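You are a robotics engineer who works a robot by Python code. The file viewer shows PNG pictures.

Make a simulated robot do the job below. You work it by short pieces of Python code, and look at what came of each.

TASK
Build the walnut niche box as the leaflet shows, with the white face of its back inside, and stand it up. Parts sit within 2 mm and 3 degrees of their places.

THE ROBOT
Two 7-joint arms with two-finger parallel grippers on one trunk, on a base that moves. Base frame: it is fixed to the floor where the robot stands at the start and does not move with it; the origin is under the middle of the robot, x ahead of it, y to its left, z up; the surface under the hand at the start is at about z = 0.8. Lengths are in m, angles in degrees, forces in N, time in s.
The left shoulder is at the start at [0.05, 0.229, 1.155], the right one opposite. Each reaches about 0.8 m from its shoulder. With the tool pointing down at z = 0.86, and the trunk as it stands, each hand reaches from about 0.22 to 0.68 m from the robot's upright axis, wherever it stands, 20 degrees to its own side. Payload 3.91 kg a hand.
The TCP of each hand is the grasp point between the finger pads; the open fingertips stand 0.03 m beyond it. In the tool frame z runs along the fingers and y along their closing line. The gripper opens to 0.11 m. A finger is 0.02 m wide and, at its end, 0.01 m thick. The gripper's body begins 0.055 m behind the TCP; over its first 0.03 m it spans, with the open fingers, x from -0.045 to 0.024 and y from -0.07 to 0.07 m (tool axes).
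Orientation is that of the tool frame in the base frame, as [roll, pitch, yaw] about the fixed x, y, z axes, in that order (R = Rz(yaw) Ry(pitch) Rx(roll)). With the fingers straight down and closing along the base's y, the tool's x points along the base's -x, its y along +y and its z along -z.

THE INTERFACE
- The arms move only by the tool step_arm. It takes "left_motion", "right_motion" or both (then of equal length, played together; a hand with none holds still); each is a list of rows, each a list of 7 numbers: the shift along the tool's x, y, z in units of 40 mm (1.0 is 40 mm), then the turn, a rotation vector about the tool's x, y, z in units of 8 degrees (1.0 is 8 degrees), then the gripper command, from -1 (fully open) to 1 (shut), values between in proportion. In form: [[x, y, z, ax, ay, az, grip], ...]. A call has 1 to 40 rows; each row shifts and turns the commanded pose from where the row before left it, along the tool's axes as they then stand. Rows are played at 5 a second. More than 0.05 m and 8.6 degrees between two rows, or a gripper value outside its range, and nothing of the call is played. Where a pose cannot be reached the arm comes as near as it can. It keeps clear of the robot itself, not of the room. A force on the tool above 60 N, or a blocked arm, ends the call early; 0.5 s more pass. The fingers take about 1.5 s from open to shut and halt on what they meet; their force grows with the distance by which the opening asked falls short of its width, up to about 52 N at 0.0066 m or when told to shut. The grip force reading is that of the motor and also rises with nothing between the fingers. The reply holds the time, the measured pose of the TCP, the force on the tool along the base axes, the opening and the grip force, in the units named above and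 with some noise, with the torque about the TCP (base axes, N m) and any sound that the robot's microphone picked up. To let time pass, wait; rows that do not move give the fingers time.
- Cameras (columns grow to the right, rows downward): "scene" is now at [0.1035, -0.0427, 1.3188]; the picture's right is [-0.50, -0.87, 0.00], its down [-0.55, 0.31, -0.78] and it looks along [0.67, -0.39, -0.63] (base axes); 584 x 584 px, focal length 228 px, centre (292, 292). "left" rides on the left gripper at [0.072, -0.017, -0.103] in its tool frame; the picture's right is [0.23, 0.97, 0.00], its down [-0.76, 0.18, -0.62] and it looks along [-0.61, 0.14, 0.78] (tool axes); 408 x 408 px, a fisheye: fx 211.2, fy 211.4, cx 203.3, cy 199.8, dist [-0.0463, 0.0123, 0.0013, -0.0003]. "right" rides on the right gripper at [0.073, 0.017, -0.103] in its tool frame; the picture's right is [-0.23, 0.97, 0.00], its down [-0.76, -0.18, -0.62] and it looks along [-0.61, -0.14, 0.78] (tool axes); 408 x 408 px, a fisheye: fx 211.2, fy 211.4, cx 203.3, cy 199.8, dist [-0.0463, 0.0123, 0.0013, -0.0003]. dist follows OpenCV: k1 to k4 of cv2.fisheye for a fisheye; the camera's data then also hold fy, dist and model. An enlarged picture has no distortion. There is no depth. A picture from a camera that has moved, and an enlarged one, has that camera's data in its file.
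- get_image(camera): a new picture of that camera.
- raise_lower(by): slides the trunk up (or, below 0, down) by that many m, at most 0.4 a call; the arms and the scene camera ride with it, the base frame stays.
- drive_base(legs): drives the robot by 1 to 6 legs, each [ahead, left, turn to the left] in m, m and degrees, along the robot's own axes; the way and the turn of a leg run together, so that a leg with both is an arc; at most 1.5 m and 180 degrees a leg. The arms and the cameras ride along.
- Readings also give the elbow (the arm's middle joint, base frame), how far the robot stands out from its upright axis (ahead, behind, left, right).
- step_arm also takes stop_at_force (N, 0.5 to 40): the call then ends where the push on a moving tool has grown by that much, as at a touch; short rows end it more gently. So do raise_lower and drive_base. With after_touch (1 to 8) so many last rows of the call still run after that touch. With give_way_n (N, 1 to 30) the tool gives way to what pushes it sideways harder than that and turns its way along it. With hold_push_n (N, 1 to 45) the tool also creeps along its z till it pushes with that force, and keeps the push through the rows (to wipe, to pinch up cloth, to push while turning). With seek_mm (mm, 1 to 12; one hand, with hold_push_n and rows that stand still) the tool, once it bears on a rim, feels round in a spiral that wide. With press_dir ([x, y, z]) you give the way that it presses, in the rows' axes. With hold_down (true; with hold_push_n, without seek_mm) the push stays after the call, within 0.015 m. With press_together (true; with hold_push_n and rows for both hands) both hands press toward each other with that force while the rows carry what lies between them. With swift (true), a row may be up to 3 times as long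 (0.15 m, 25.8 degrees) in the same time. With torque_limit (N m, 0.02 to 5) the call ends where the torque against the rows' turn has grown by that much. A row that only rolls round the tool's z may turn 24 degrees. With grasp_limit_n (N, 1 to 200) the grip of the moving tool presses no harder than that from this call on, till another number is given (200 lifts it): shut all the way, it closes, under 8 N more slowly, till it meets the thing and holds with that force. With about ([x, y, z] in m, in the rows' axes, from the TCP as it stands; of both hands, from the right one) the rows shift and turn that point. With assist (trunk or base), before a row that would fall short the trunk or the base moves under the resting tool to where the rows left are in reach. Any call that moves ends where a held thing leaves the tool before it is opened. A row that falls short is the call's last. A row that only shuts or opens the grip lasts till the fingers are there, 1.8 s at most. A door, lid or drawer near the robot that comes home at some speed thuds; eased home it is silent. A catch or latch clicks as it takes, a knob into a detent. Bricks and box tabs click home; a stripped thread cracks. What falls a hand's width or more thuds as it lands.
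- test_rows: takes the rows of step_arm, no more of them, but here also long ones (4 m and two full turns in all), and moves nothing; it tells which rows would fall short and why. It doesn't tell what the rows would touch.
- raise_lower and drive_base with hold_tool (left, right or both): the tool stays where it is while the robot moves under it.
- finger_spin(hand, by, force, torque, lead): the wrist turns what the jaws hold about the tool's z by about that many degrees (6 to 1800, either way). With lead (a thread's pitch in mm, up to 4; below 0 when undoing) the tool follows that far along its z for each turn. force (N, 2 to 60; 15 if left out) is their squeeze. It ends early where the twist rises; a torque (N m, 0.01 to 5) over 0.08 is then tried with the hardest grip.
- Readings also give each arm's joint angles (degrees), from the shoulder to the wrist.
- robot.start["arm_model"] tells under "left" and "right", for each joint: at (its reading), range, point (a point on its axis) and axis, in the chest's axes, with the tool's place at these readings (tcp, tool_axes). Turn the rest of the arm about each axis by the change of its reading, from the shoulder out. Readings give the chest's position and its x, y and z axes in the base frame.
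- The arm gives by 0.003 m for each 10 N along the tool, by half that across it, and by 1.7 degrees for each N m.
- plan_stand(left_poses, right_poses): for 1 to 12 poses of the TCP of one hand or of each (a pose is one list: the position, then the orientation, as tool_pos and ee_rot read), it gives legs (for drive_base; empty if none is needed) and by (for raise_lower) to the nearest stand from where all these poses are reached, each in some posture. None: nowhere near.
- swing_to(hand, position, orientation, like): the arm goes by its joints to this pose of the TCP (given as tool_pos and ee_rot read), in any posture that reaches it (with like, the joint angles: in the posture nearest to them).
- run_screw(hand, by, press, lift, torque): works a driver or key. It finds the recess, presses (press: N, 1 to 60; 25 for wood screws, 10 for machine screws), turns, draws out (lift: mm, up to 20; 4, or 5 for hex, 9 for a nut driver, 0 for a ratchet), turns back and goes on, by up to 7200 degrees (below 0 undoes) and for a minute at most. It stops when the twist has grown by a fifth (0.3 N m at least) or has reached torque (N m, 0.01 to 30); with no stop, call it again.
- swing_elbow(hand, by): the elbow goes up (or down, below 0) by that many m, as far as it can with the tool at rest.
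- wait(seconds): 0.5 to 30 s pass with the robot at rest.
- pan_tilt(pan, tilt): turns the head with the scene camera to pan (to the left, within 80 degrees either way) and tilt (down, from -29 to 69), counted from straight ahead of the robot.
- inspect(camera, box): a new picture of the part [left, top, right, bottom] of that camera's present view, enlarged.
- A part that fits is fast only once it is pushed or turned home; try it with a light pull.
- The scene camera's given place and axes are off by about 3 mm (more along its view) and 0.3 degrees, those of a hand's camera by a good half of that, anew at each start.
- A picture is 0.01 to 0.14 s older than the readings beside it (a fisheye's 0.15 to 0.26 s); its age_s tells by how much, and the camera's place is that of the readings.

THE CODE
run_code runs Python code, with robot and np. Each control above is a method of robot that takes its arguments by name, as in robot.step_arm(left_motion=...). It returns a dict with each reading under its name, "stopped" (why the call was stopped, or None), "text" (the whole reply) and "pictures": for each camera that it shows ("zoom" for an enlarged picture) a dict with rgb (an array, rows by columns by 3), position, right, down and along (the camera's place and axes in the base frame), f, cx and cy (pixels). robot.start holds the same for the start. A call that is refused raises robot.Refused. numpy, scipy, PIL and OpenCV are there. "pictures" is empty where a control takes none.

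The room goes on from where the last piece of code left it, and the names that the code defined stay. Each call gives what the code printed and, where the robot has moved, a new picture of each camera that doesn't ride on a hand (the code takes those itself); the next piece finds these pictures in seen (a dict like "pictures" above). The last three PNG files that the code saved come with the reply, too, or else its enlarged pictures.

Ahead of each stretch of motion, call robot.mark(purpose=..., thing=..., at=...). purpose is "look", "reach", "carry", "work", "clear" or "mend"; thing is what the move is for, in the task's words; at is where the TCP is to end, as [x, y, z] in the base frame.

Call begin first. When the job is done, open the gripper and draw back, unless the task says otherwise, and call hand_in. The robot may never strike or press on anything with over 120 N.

Request:
begin()

```text
The code runs in /workdir/runs/start0.
time_s: 0.0
left_tool_pos: [0.352, -0.0113, 1.0963]
left_ee_rot: [180.0, 0.1, -180.0]
left_force: [0.4, 0.4, 0.6]
left_wrist_torque: [0.03, -0.01, 0.03]
left_grip_width: 0.1099
left_grip_force: 0.0
left_joint angles: [101.2, 13.2, -77.4, 103.8, -75.6, 101.8, -86.7]
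left_elbow: [0.3488, 0.2808, 1.2182]
right_tool_pos: [0.3669, -0.3099, 1.0966]
right_ee_rot: [180.0, -0.1, 179.9]
right_force: [-0.6, 0.7, -0.3]
right_wrist_torque: [0.0, -0.02, 0.01]
right_grip_width: 0.1099
right_grip_force: 0.1
right_joint angles: [-20.1, 121.8, 31.4, 117.2, -60.1, 83.3, -140.3]
right_elbow: [0.1277, -0.4893, 1.31]
trunk travel left (down, up): [-0.375, 0.128]
robot x, y, heading: [0.0002, -0.0016, 0.1]
stands out: [0.415, 0.295, 0.336, 0.561]
chest position: [-0.0013, -0.0008, 1.1555]
chest axes: [[1.0, 0.0, 0.0], [0.0, 1.0, 0.0], [0.0, 0.0, 1.0]]
head pan, tilt: [-29.9, 39.1]
at 0 s; pictures: scene
```

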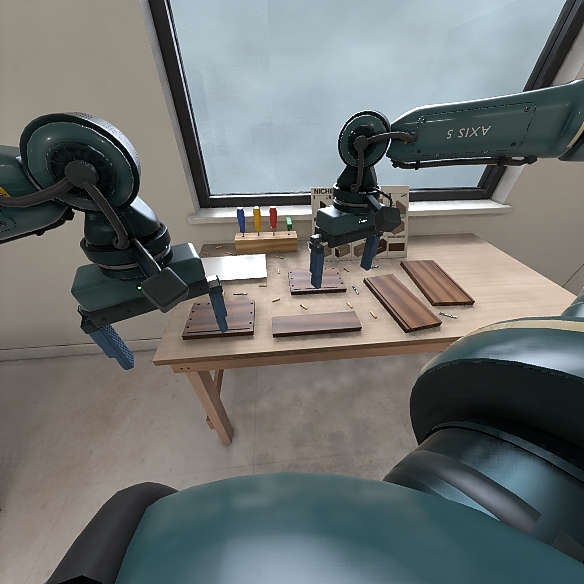

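```python
print(robot.start.keys())
print(robot.start['arm_model'])
from PIL import Image
def save(p,name):
    Image.fromarray(p['rgb']).save(name)
r=robot.inspect(camera='scene',box=[300,175,420,295]);save(r['pictures']['zoom'],'a.png')
r=robot.inspect(camera='scene',box=[170,200,330,360]);save(r['pictures']['zoom'],'b.png')
r=robot.inspect(camera='scene',box=[320,210,480,370]);save(r['pictures']['zoom'],'c.png')
print({k:v for k,v in r['pictures']['zoom'].items() if k!='rgb'}, r['pictures']['zoom']['rgb'].shape)
```

```text
dict_keys(['stopped', 'text', 'time_s', 'left_tool_pos', 'left_ee_rot', 'left_force', 'left_wrist_torque', 'left_grip_width', 'left_grip_force', 'left_joint angles', 'left_elbow', 'right_tool_pos', 'right_ee_rot', 'right_force', 'right_wrist_torque', 'right_grip_width', 'right_grip_force', 'right_joint angles', 'right_elbow', 'trunk travel left (down, up)', 'robot x, y, heading', 'stands out', 'chest position', 'chest axes', 'head pan, tilt', 'pictures', 'arm_model'])
{'left': {'at': [101.16, 13.23, -77.4, 103.85, -75.63, 101.81, -86.68], 'range': [[-66.0, 170.0], [-23.0, 147.0], [-147.0, 147.0], [2.0, 144.0], [-164.0, 164.0], [-115.0, 115.0], [-172.0, 172.0]], 'point': [[0.05, 0.1646, 0.0], [0.05, 0.229, 0.0], [0.1388, 0.2503, 0.0175], [0.3496, 0.2809, 0.0635], [0.3635, 0.187, 0.0881], [0.3519, -0.0123, 0.1298], [0.352, -0.0123, 0.0748]], 'axis': [[0.0, -1.0, 0.0], [-0.1935, 0.0, 0.9811], [-0.9551, -0.2288, -0.1884], [0.2378, -0.2124, -0.9478], [0.0569, 0.9772, -0.2047], [0.9983, -0.0578, 0.0015], [-0.0015, 0.0, 1.0]], 'slides': [False, False, False, False, False, False, False], 'tcp': [0.3522, -0.0123, -0.0602], 'tool_axes': [[-1.0, -0.0001, -0.0015], [-0.0001, 1.0, 0.0], [0.0015, 0.0, -1.0]]}, 'right': {'at': [-20.13, 121.79, 31.41, 117.17, -60.11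, 83.29, -140.32], 'range': [[-66.0, 170.0], [-23.0, 147.0], [-147.0, 147.0], [2.0, 144.0], [-164.0, 164.0], [-115.0, 115.0], [-172.0, 172.0]], 'point': [[0.05, -0.1646, 0.0], [0.05, -0.229, 0.0], [0.0669, -0.3081, 0.046], [0.1253, -0.487, 0.1558], [0.2107, -0.4389, 0.1544], [0.367, -0.3099, 0.1305], [0.367, -0.31, 0.0755]], 'axis': [[0.0, -1.0, 0.0], [-0.9389, 0.0, 0.3442], [0.1813, -0.85, 0.4945], [-0.2396, 0.4495, 0.8605], [0.7658, 0.6323, -0.1171], [-0.6368, 0.771, -0.0009], [0.0003, -0.001, -1.0]], 'slides': [False, False, False, False, False, False, False], 'tcp': [0.367, -0.3101, -0.0595], 'tool_axes': [[-1.0, 0.0023, -0.0003], [0.0023, 1.0, -0.001], [0.0003, -0.001, -1.0]]}}
{'position': array([ 0.1035, -0.0427,  1.3188]), 'right': array([-0.4987, -0.8668,  0.    ]), 'down': array([-0.5472,  0.3148, -0.7755]), 'along': array([ 0.6722, -0.3867, -0.6313]), 'f': 830.4, 'cx': -102.2, 'cy': 299.3, 'age_s': 0.02} (584, 584, 3)
at 0 s; pictures: a.png, b.png, c.png
```

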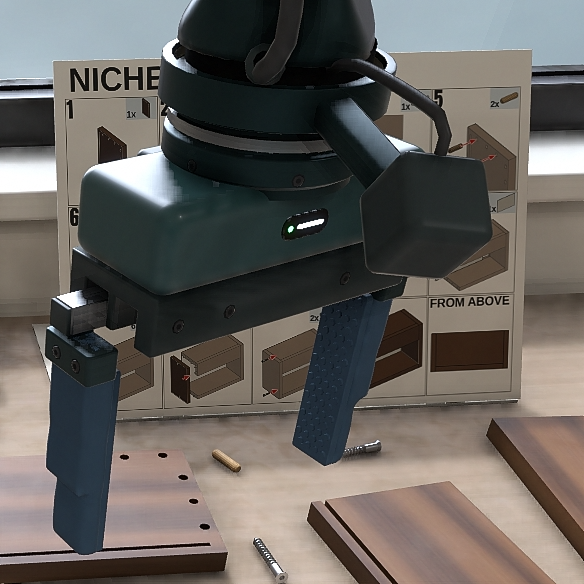

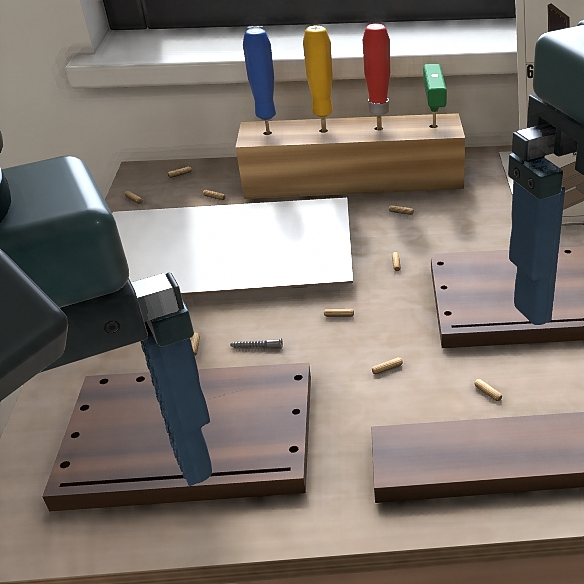

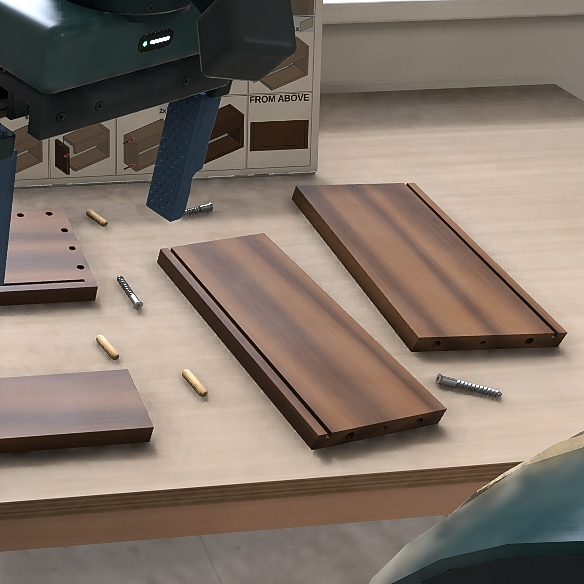

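```python
for c in ['left','right']:
    r=robot.get_image(camera=c); p=r['pictures'][c]
    Image.fromarray(p['rgb']).resize((816,816),Image.LANCZOS).save(c+'.png')
    print({k:v for k,v in p.items() if k!='rgb'})
print(robot.start['pictures'].keys())
print({k:v for k,v in robot.start['pictures']['scene'].items() if k!='rgb'})
```

```text
{'position': array([ 0.2808, -0.0294,  1.1979]), 'right': array([-2.259e-01,  9.741e-01, -4.000e-04]), 'down': array([0.7615, 0.1769, 0.6235]), 'along': array([ 0.6074,  0.1406, -0.7818]), 'f': 211.2, 'cx': 203.3, 'cy': 199.8, 'fy': 211.4, 'dist': array([-0.0463,  0.0123,  0.0013, -0.0003]), 'model': 'fisheye', 'age_s': 0.226}
{'position': array([ 0.2931, -0.2929,  1.1983]), 'right': array([ 0.2302,  0.9731, -0.0018]), 'down': array([ 0.7621, -0.1791,  0.6222]), 'along': array([ 0.6051, -0.1445, -0.7828]), 'f': 211.2, 'cx': 203.3, 'cy': 199.8, 'fy': 211.4, 'dist': array([-0.0463,  0.0123,  0.0013, -0.0003]), 'model': 'fisheye', 'age_s': 0.224}
dict_keys(['scene', 'right', 'left'])
{'position': array([ 0.1035, -0.0427,  1.3188]), 'right': array([-0.4987, -0.8668,  0.    ]), 'down': array([-0.5472,  0.3148, -0.7755]), 'along': array([ 0.6722, -0.3867, -0.6313]), 'f': 227.5, 'cx': 292.0, 'cy': 292.0, 'age_s': 0.02}
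at 0 s; pictures: left.png, right.png
```

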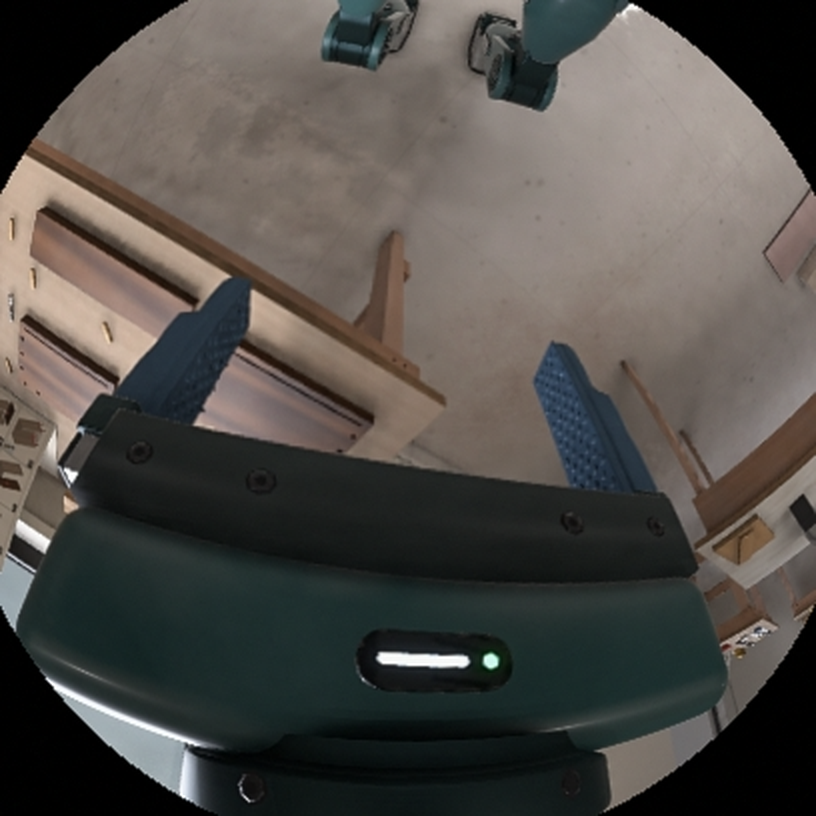

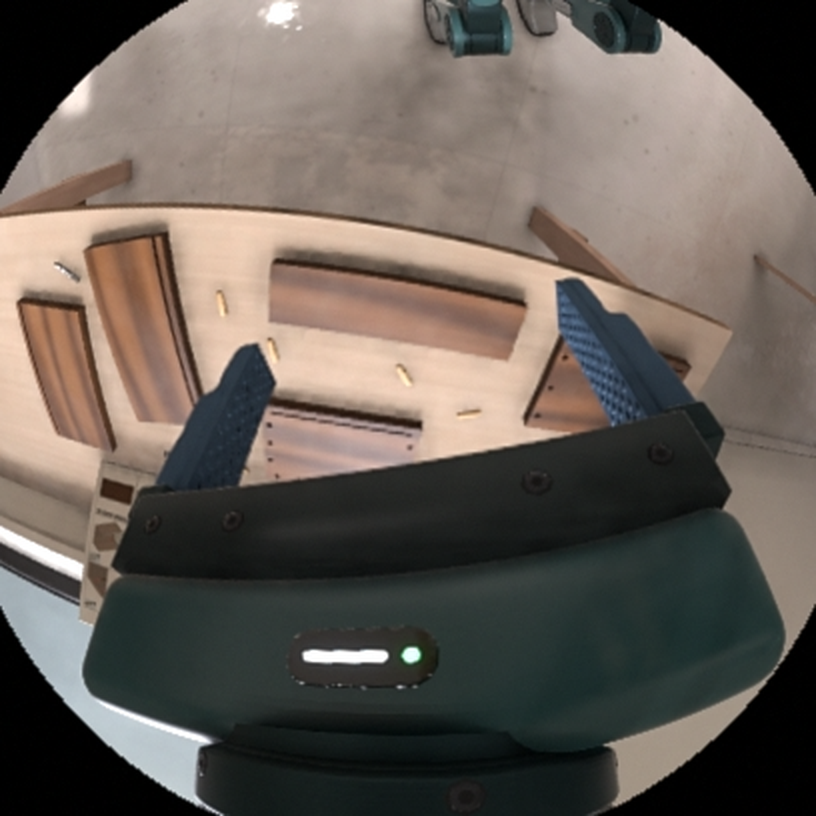

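```python
import cv2
from scipy.spatial.transform import Rotation as Rot
np.set_printoptions(precision=4,suppress=True,linewidth=160)
def ray(p,u,v):
    if p.get('model')=='fisheye':
        K=np.array([[p['f'],0,p['cx']],[0,p['fy'],p['cy']],[0,0,1.]])
        xd=(u-p['cx'])/p['f']; yd=(v-p['cy'])/p['fy']; td=np.hypot(xd,yd); t=td
        k=p['dist']
        for i in range(20):
            t=t-(t*(1+k[0]*t**2+k[1]*t**4+k[2]*t**6+k[3]*t**8)-td)/(1+3*k[0]*t**2+5*k[1]*t**4+7*k[2]*t**6+9*k[3]*t**8)
        s=np.sin(t)/max(td,1e-9)
        d=xd*s*np.array(p['right'])+yd*s*np.array(p['down'])+np.cos(t)*np.array(p['along'])
    else:
        d=(u-p['cx'])/p['f']*np.array(p['right'])+(v-p['cy'])/p.get('fy',p['f'])*np.array(p['down'])+np.array(p['along'])
    return np.array(p['position']),d/np.linalg.norm(d)
def onz(p,u,v,z):
    o,d=ray(p,u,v); return o+d*(z-o[2])/d[2]
def proj(p,X):
    X=np.atleast_2d(np.array(X,float))-np.array(p['position'])
    x=X@np.array(p['right']);y=X@np.array(p['down']);z=X@np.array(p['along'])
    if p.get('model')=='fisheye':
        r=np.hypot(x,y);t=np.arctan2(r,z);k=p['dist']
        td=t*(1+k[0]*t**2+k[1]*t**4+k[2]*t**6+k[3]*t**8)
        return np.stack([p['cx']+p['f']*td*x/np.maximum(r,1e-9),p['cy']+p['fy']*td*y/np.maximum(r,1e-9)],-1)
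    return np.stack([p['cx']+p['f']*x/z,p['cy']+p.get('fy',p['f'])*y/z],-1)
def tri(obs):
    A=np.zeros((3,3));b=np.zeros(3);R=[]
    for p,u,v in obs:
        o,d=ray(p,u,v);M=np.eye(3)-np.outer(d,d);A+=M;b+=M@o;R.append((o,M))
    X=np.linalg.solve(A,b)
    return X,[float(np.linalg.norm(M@(X-o))) for o,M in R]
S0=robot.start['pictures']['scene'];L0=robot.start['pictures']['left'];R0=robot.start['pictures']['right']
for n,(u,v) in dict(FL=(152,362),Fm=(300,350),Fr=(450,340),BL=(203,244),BR=(473,233),Rr=(575,299),leafL=(318,260),leafR=(407,258),
  sideA=(218,315),sideB=(317,280),rail=(316,322),top1=(402,302),top2=(437,281),back=(232,267),rack=(266,248)).items():
    print(n,onz(S0,u,v,0.8))
print(tri([(S0,152,362),(L0,445/2,403/2),(R0,731/2,330/2)]))
```

```text
FL [0.587  0.1026 0.8   ]
Fm [ 0.4259 -0.2535  0.8   ]
Fr [ 0.2408 -0.6446  0.8   ]
BL [ 1.1937 -0.1692  0.8   ]
BR [ 0.6068 -1.4392  0.8   ]
Rr [ 0.1312 -1.1951  0.8   ]
leafL [ 0.7911 -0.5693  0.8   ]
leafR [ 0.6087 -0.9204  0.8   ]
sideA [ 0.673 -0.096  0.8  ]
sideB [ 0.6714 -0.4808  0.8   ]
rail [ 0.4907 -0.3515  0.8   ]
top1 [ 0.4208 -0.6602  0.8   ]
top2 [ 0.4362 -0.8765  0.8   ]
back [ 0.9242 -0.2258  0.8   ]
rack [ 1.0036 -0.4184  0.8   ]
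(array([0.5912, 0.0978, 0.7925]), [0.006678872086042465, 0.006427135219310909, 0.0010844428699376745])
at 0 s; pictures: none, as the robot has not moved
```

```python
import time, pickle
def zoom(box,cam='scene',name=None):
    p=robot.inspect(camera=cam,box=[int(round(b)) for b in box])['pictures']['zoom']
    if name: save(p,name)
    return p
Z0=[]
for v in (200,270):
    for u in (170,250,330,400):
        Z0.append(zoom([u,v,u+96,v+96]))
ST={}
def upd(r):
    ST.update({k:v for k,v in r.items() if k not in('pictures','text')}); return r
upd(robot.start)
def pose(h):
    return np.array(ST[h+'_tool_pos'],float),Rot.from_euler('xyz',ST[h+'_ee_rot'],degrees=True).as_matrix()
a=np.radians(-24.9);EF=np.array([np.cos(a),np.sin(a),0]);EL=np.array([-np.sin(a),np.cos(a),0]);EZ=np.array([0,0,1.])
RT=np.stack([EF,EL,EZ],1)
def W(f,l=None,z=None):
    if l is None: return RT@np.array(f,float)
    return RT@np.array([f,l,z],float)
def T(X): return np.array(X,float)@RT
print(W(0.17,-0.10,0))
print(robot.test_rows(left_motion=[[0,6,0,0,0,0,-1]])['text'])
```

```text
[ 0.1121 -0.1623  0.    ]
every row is in reach
at 0 s; pictures: scene, 012_zoom.png, 013_zoom.png, 014_zoom.png
```

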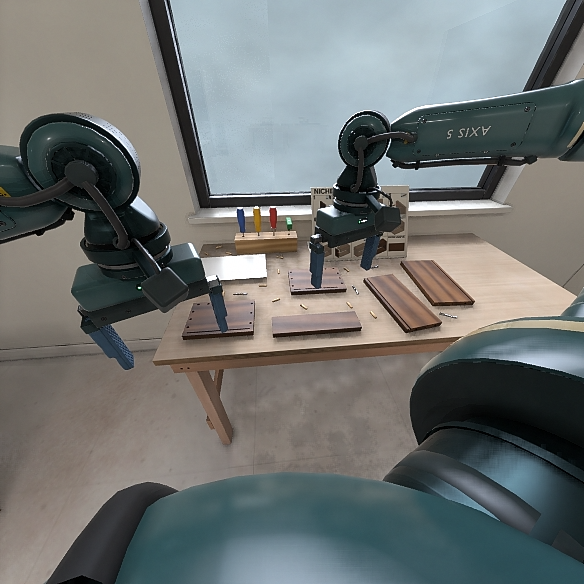

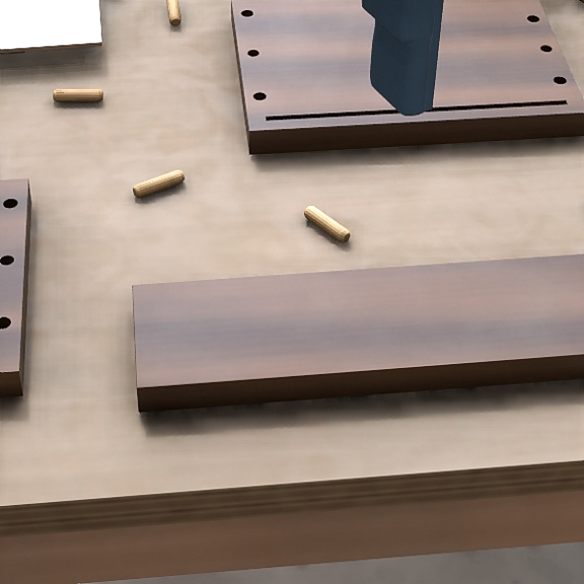

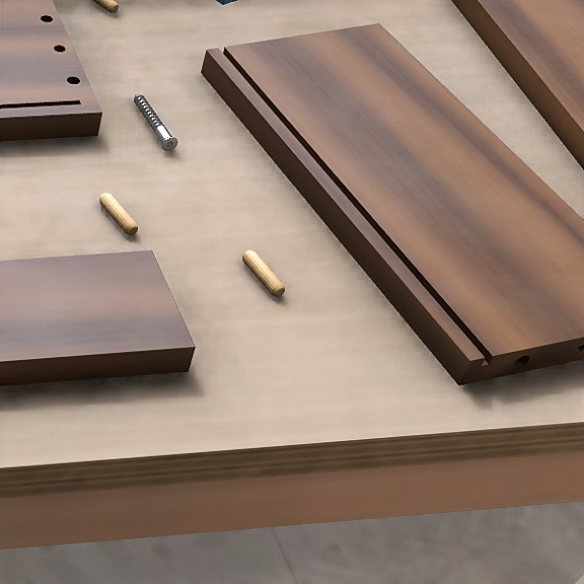

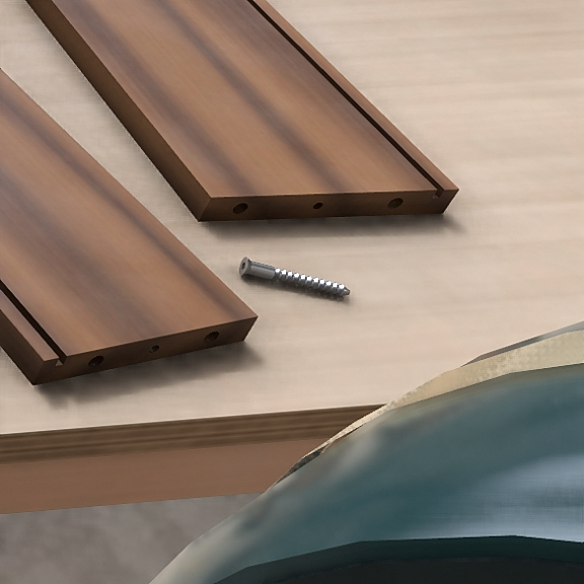

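```python
robot.mark(purpose='look',thing='leaflet',at=[0.53,-0.10,1.096])
r=upd(robot.step_arm(left_motion=[[0,y,0,0,0,0,-1] for y in (0.5,1,1,1,1,1,0.5)]))
r=upd(robot.drive_base(legs=[[0.112,-0.162,-25]]));print(r['text'])
r=upd(robot.pan_tilt(pan=-8,tilt=42));print(r['text'])
```

```text
time_s: 4.2
left_tool_pos: [0.4839, -0.1283, 1.0944]
left_ee_rot: [-180.0, 0.1, 154.9]
left_force: [-0.5, -0.1, -0.4]
left_wrist_torque: [0.03, 0.01, 0.01]
left_grip_width: 0.1099
left_grip_force: 0.1
left_joint angles: [100.5, 58.6, -74.9, 122.7, -71.8, 106.9, -112.4]
left_elbow: [0.4791, 0.1579, 1.1904]
right_tool_pos: [0.2702, -0.6222, 1.0957]
right_ee_rot: [-179.9, 0.0, 154.8]
right_force: [0.9, 0.3, 0.1]
right_wrist_torque: [-0.04, 0.04, 0.0]
right_grip_width: 0.1099
right_grip_force: 0.1
right_joint angles: [-20.0, 121.8, 31.5, 117.0, -59.9, 83.5, -140.4]
right_elbow: [-0.0229, -0.6767, 1.3096]
trunk travel left (down, up): [-0.373, 0.13]
robot x, y, heading: [0.0677, -0.1845, -25.0]
stands out: [0.415, 0.295, 0.548, 0.562]
chest position: [0.0701, -0.1837, 1.1531]
chest axes: [[0.9054, -0.4245, 0.0], [0.4245, 0.9054, 0.0004], [-0.0002, -0.0003, 1.0]]
head pan, tilt: [-29.9, 39.1]
time_s: 5.5
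left_tool_pos: [0.4842, -0.1285, 1.0942]
left_ee_rot: [-180.0, 0.1, 154.9]
left_force: [-0.6, -0.5, 0.3]
left_wrist_torque: [-0.05, 0.03, -0.02]
left_grip_width: 0.1099
left_grip_force: 0.0
left_joint angles: [100.5, 58.6, -74.9, 122.7, -71.8, 106.9, -112.4]
left_elbow: [0.4791, 0.1579, 1.1904]
right_tool_pos: [0.2703, -0.6223, 1.0957]
right_ee_rot: [-179.8, 0.0, 154.8]
right_force: [0.4, 0.9, -0.7]
right_wrist_torque: [-0.02, -0.01, -0.01]
right_grip_width: 0.1099
right_grip_force: 0.0
right_joint angles: [-20.0, 121.8, 31.5, 117.0, -59.9, 83.5, -140.4]
right_elbow: [-0.0237, -0.6798, 1.3081]
trunk travel left (down, up): [-0.373, 0.13]
robot x, y, heading: [0.0678, -0.1849, -25.0]
stands out: [0.415, 0.295, 0.548, 0.561]
chest position: [0.0703, -0.1838, 1.1531]
chest axes: [[0.9053, -0.4248, 0.0], [0.4248, 0.9053, 0.0], [0.0, 0.0, 1.0]]
head pan, tilt: [-8.1, 42.0]
at 6 s; pictures: scene
```

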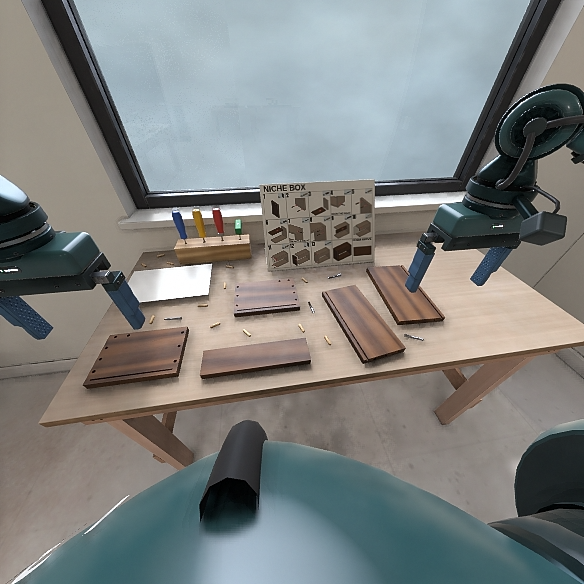

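```python
def big(p,name,s=2):
    im=Image.fromarray(p['rgb']); im.resize((im.width*s,im.height*s),Image.LANCZOS).save(name)
p=zoom([258,168,378,288]);big(p,'a.png')
p=zoom([258,185,322,249]);big(p,'b.png')
p=zoom([312,182,376,246]);big(p,'c.png')
print(p['f'],p['rgb'].shape)
```

```text
2075.9 (584, 584, 3)
at 6 s; pictures: a.png, b.png, c.png
```

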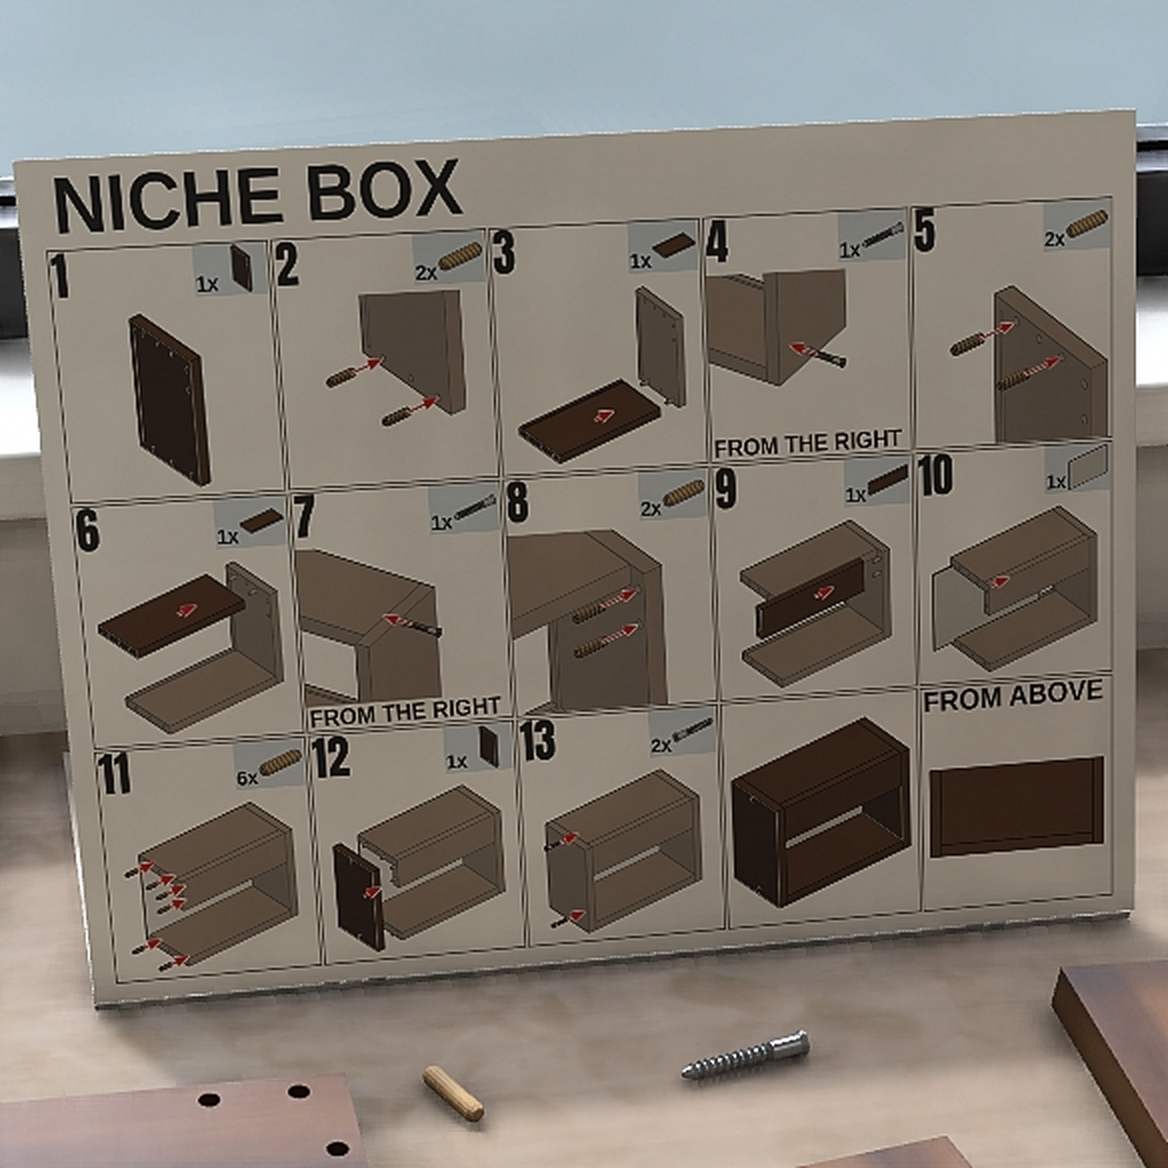

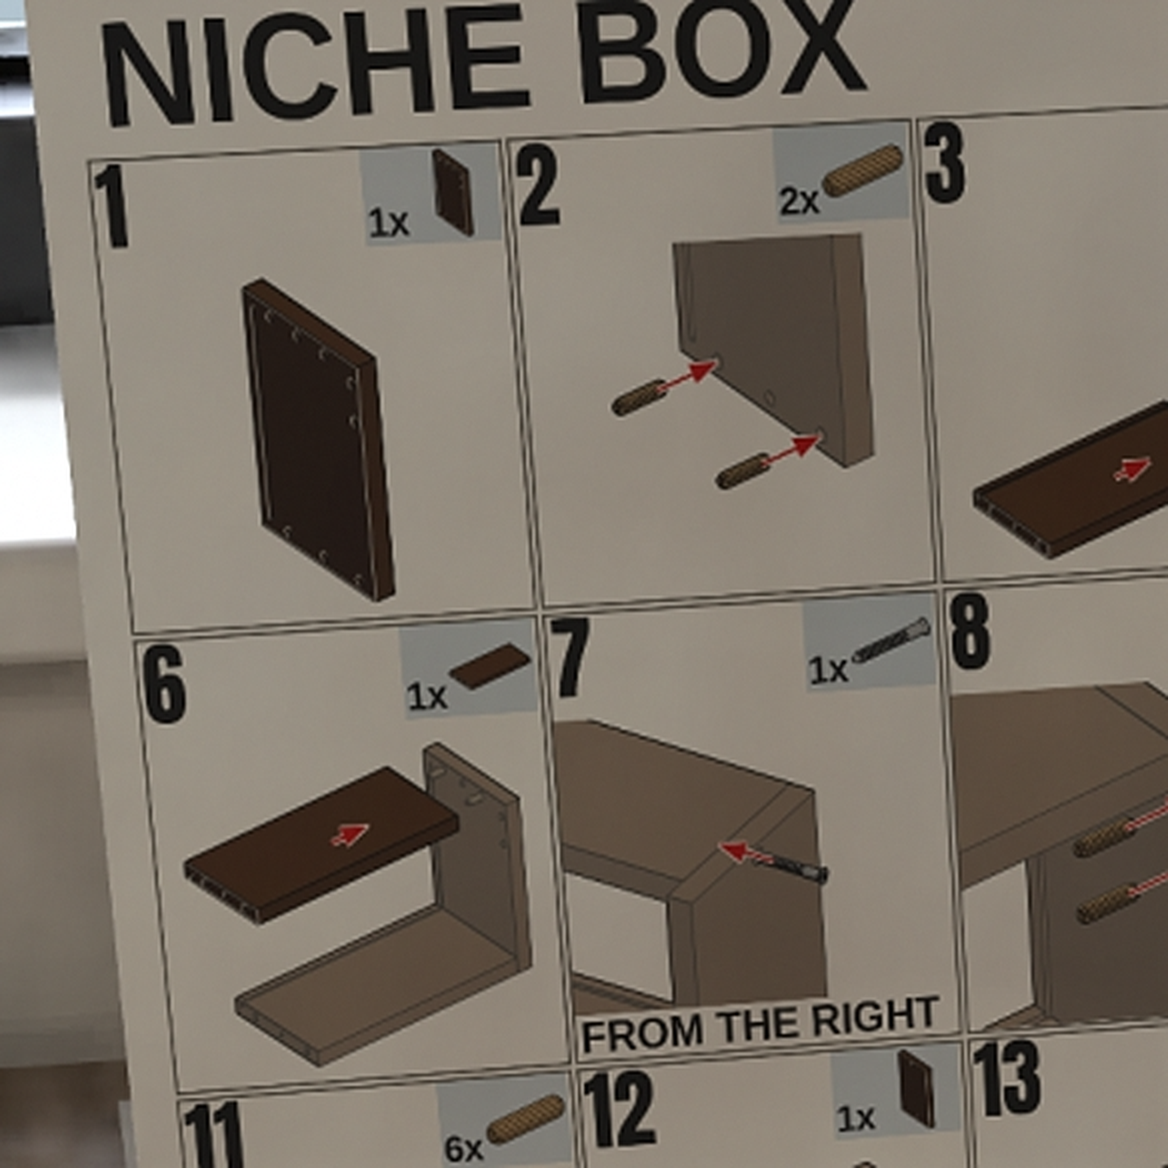

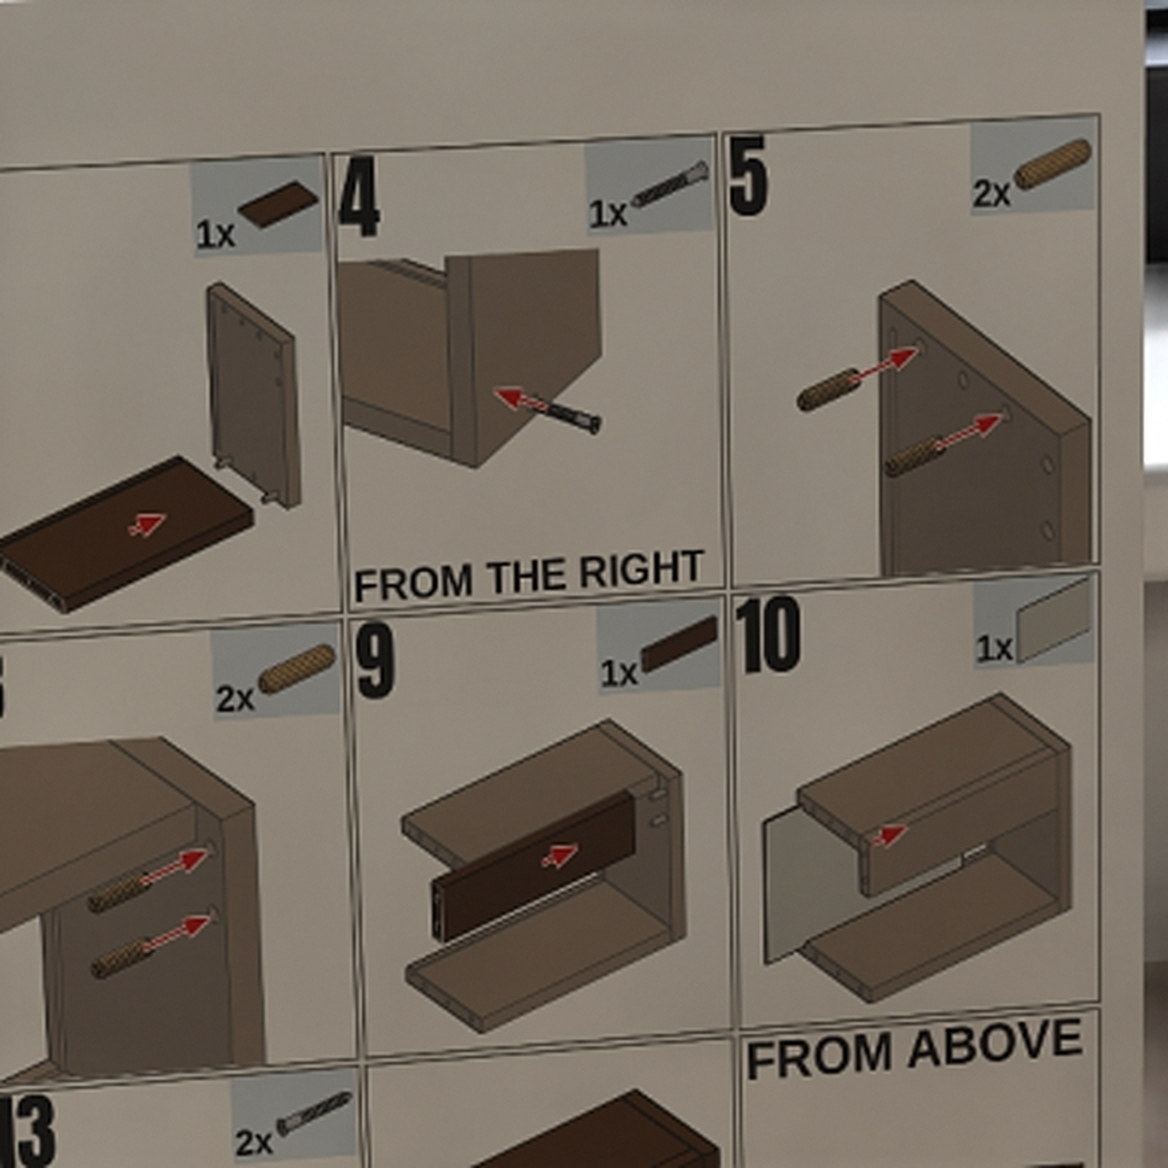

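```python
p=zoom([262,215,326,279]);big(p,'a.png')
p=zoom([312,210,376,274]);big(p,'b.png')
p=zoom([70,190,450,400]);big(p,'c.png');print(p['rgb'].shape)
```

```text
(584, 584, 3)
at 6 s; pictures: a.png, b.png, c.png
```

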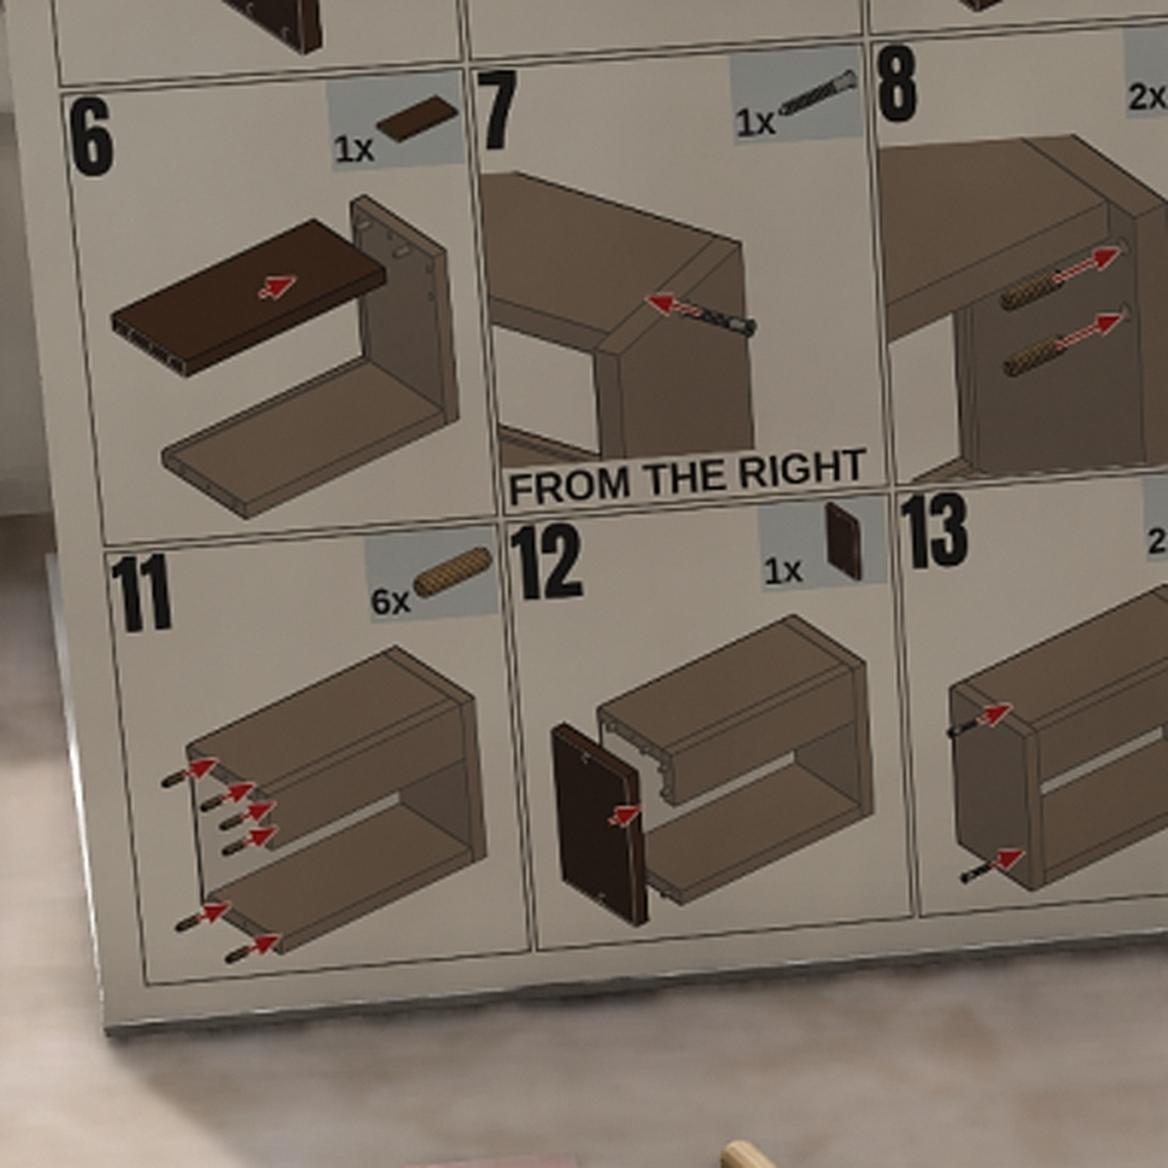

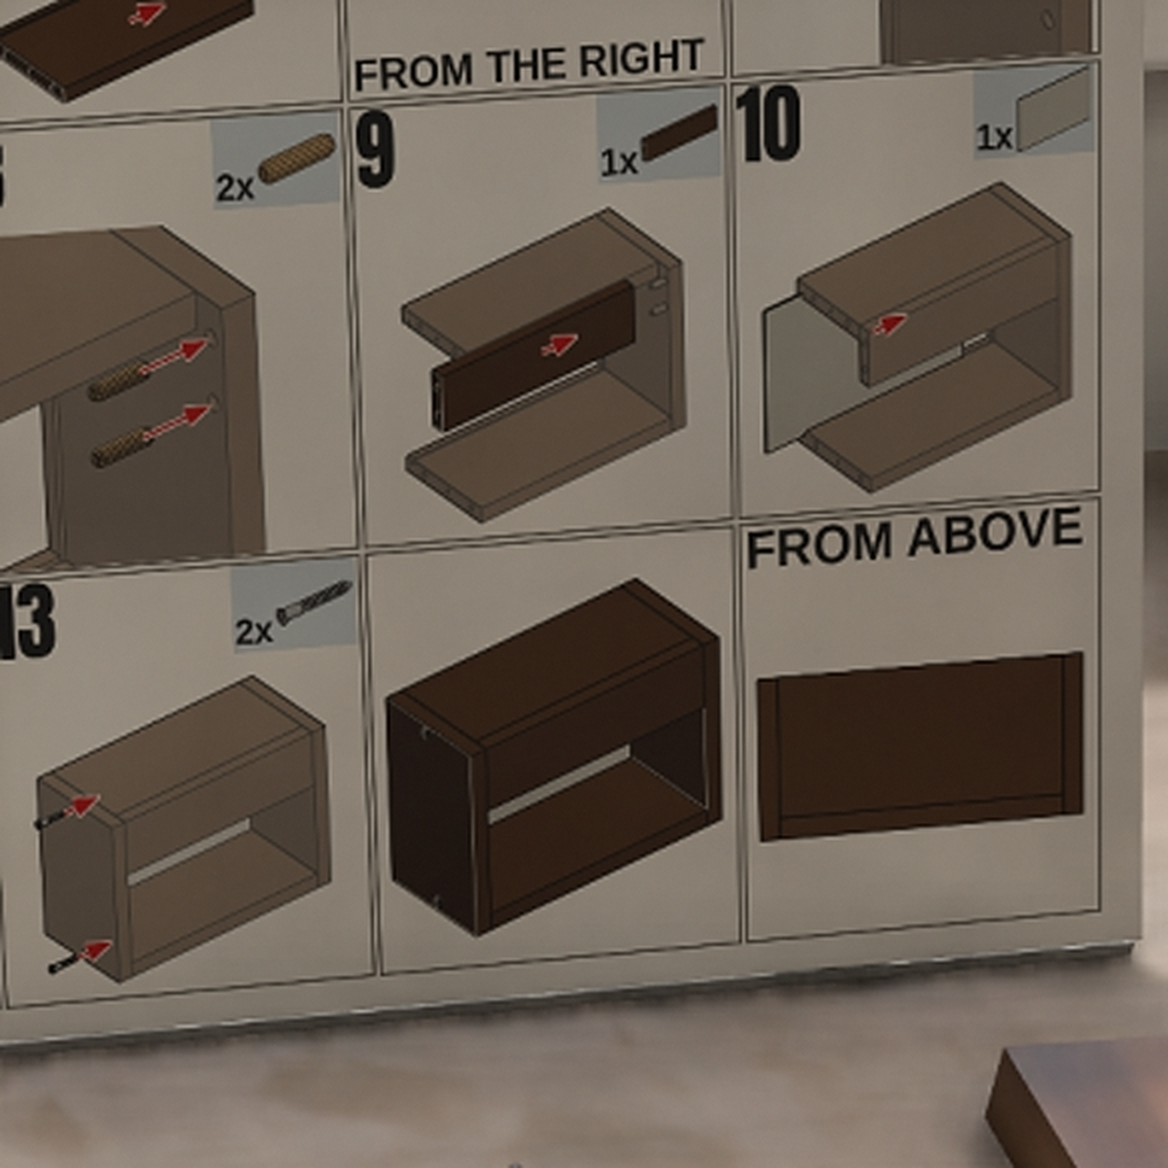

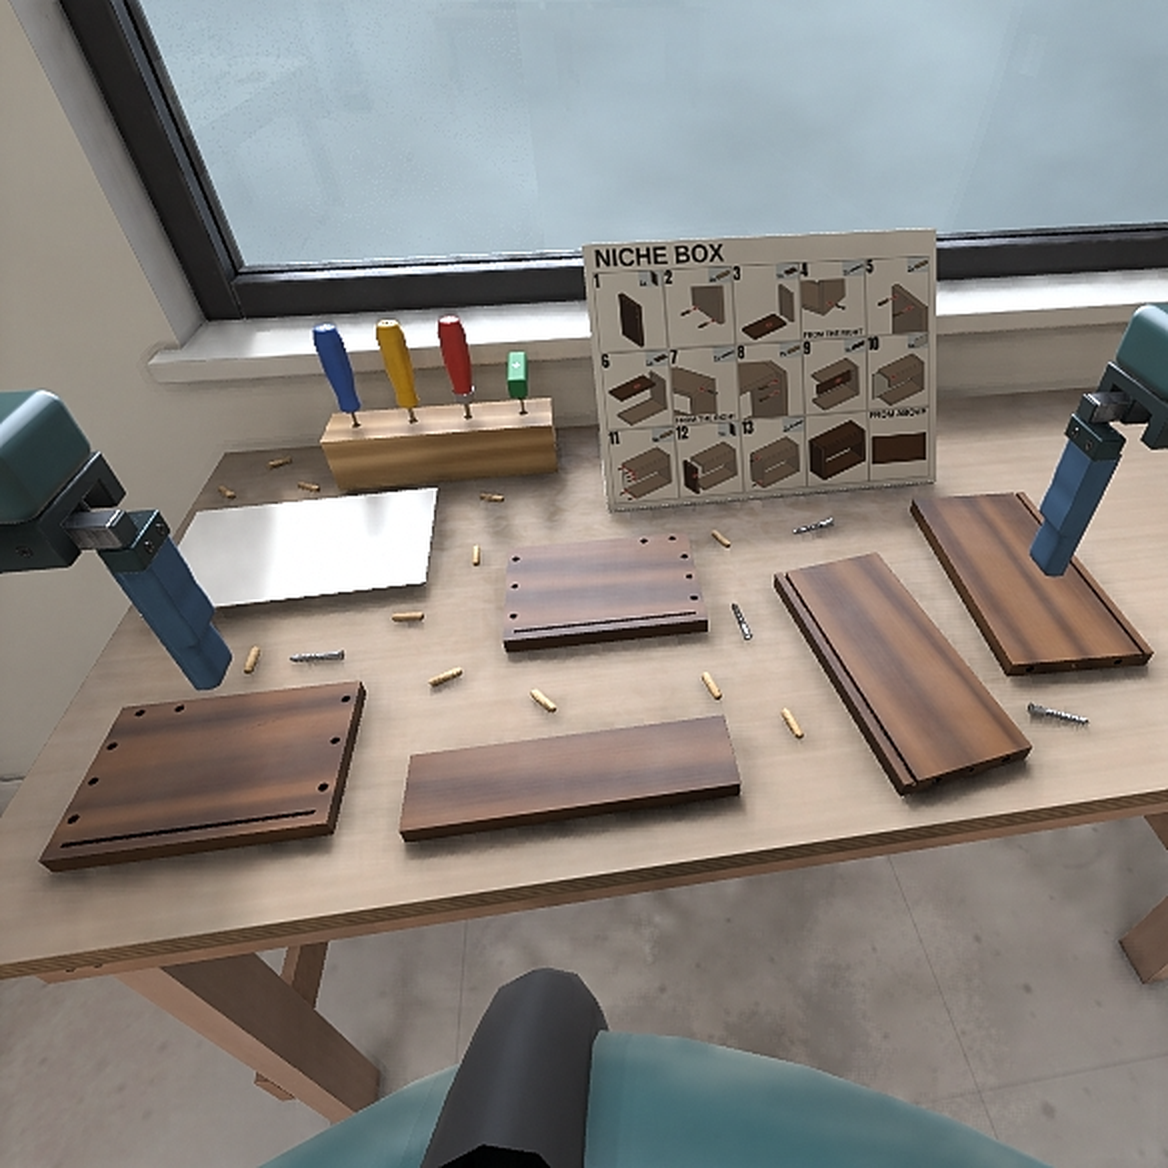

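```python
import os,glob
def tiles(box,step=90,size=96,cam='scene'):
    out=[]
    for v in np.arange(box[1],box[3],step):
        for u in np.arange(box[0],box[2],step):
            u=min(u,584-size);v2=min(v,584-size)
            out.append(zoom([u,v2,u+size,v2+size],cam))
    return out
def ortho(ps,f0,f1,l0,l1,z,res=0.001):
    # picture: up = +f, left = +l
    fs=np.arange(f1,f0,-res);ls=np.arange(l1,l0,-res)
    F,L=np.meshgrid(fs,ls,indexing='ij')
    X=F[...,None]*EF+L[...,None]*EL+z*EZ
    img=np.zeros(F.shape+(3,),np.uint8);best=np.full(F.shape,0.)
    for p in ps:
        uv=proj(p,X.reshape(-1,3)).reshape(F.shape+(2,)).astype(np.float32)
        h,w=p['rgb'].shape[:2]
        m=np.minimum(np.minimum(uv[...,0],w-uv[...,0]),np.minimum(uv[...,1],h-uv[...,1]))
        s=cv2.remap(p['rgb'],uv[...,0]-0.5,uv[...,1]-0.5,cv2.INTER_CUBIC)
        k=m>best; img[k]=s[k];best[k]=m[k]
    return img
def grid(img,f1,l1,res,step=0.05):
    img=img.copy();h,w=img.shape[:2]
    f=np.floor(f1/step)*step
    while (f1-f)/res<h:
        y=int(round((f1-f)/res));cv2.line(img,(0,y),(8,y),(255,0,0),1);cv2.putText(img,'%.3f'%f,(10,y+4),0,0.4,(255,0,0),1);f-=step
    l=np.floor(l1/step)*step
    while (l1-l)/res<w:
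        x=int(round((l1-l)/res));cv2.line(img,(x,0),(x,8),(255,0,0),1);cv2.putText(img,'%.2f'%l,(x-14,20),0,0.4,(255,0,0),1);l-=step
    return img
Z1=tiles([70,225,450,400],size=96,step=88)
img=ortho(Z1,0.45,1.2,-0.8,0.4,0.8)
Image.fromarray(grid(img,1.2,0.4,0.001)).save('a.png')
```

```text
at 6 s; pictures: a.png
```

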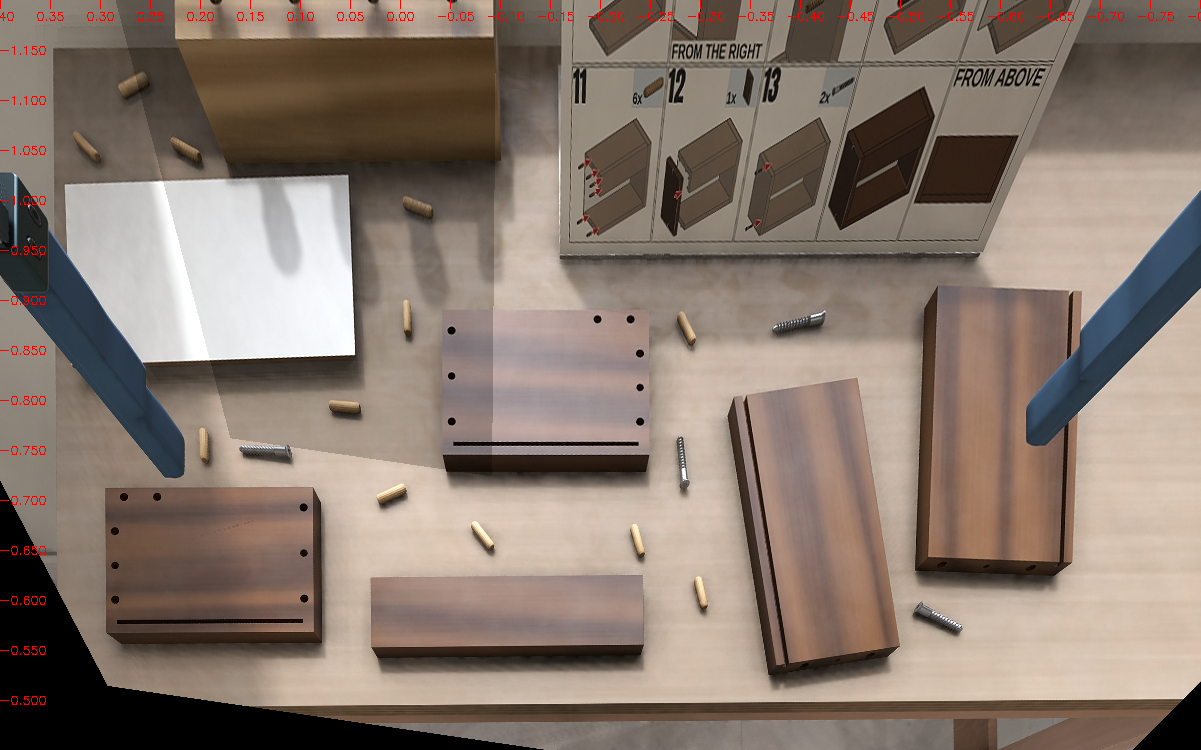

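```python
p=zoom([165,195,255,285]);big(p,'a.png')
ims=[zoom(b)['rgb'] for b in ([400,322,430,352],[320,262,350,292],[395,262,435,302],[115,295,155,335])]
Image.fromarray(np.vstack([np.hstack(ims[:2]),np.hstack(ims[2:])])).save('b.png')
ims=[]
for c in ['left','right']:
    r=robot.get_image(camera=c); p=r['pictures'][c]; ims.append(cv2.resize(p['rgb'],(700,700),interpolation=cv2.INTER_CUBIC))
    if c=='left': L1=p
    else: R1=p
Image.fromarray(np.hstack(ims)).save('c.png')
for uv in [(355,65),(325,50),(520,105),(480,70),(480,15)]: print(onz(L0,uv[0]/2,uv[1]/2,0.1))
```

```text
[ 0.1556 -0.1868  0.1   ]
[ 0.1232 -0.2695  0.1   ]
[0.1569 0.2313 0.1   ]
[0.0964 0.1105 0.1   ]
[-0.06    0.0727  0.1   ]
at 6 s; pictures: a.png, b.png, c.png
```

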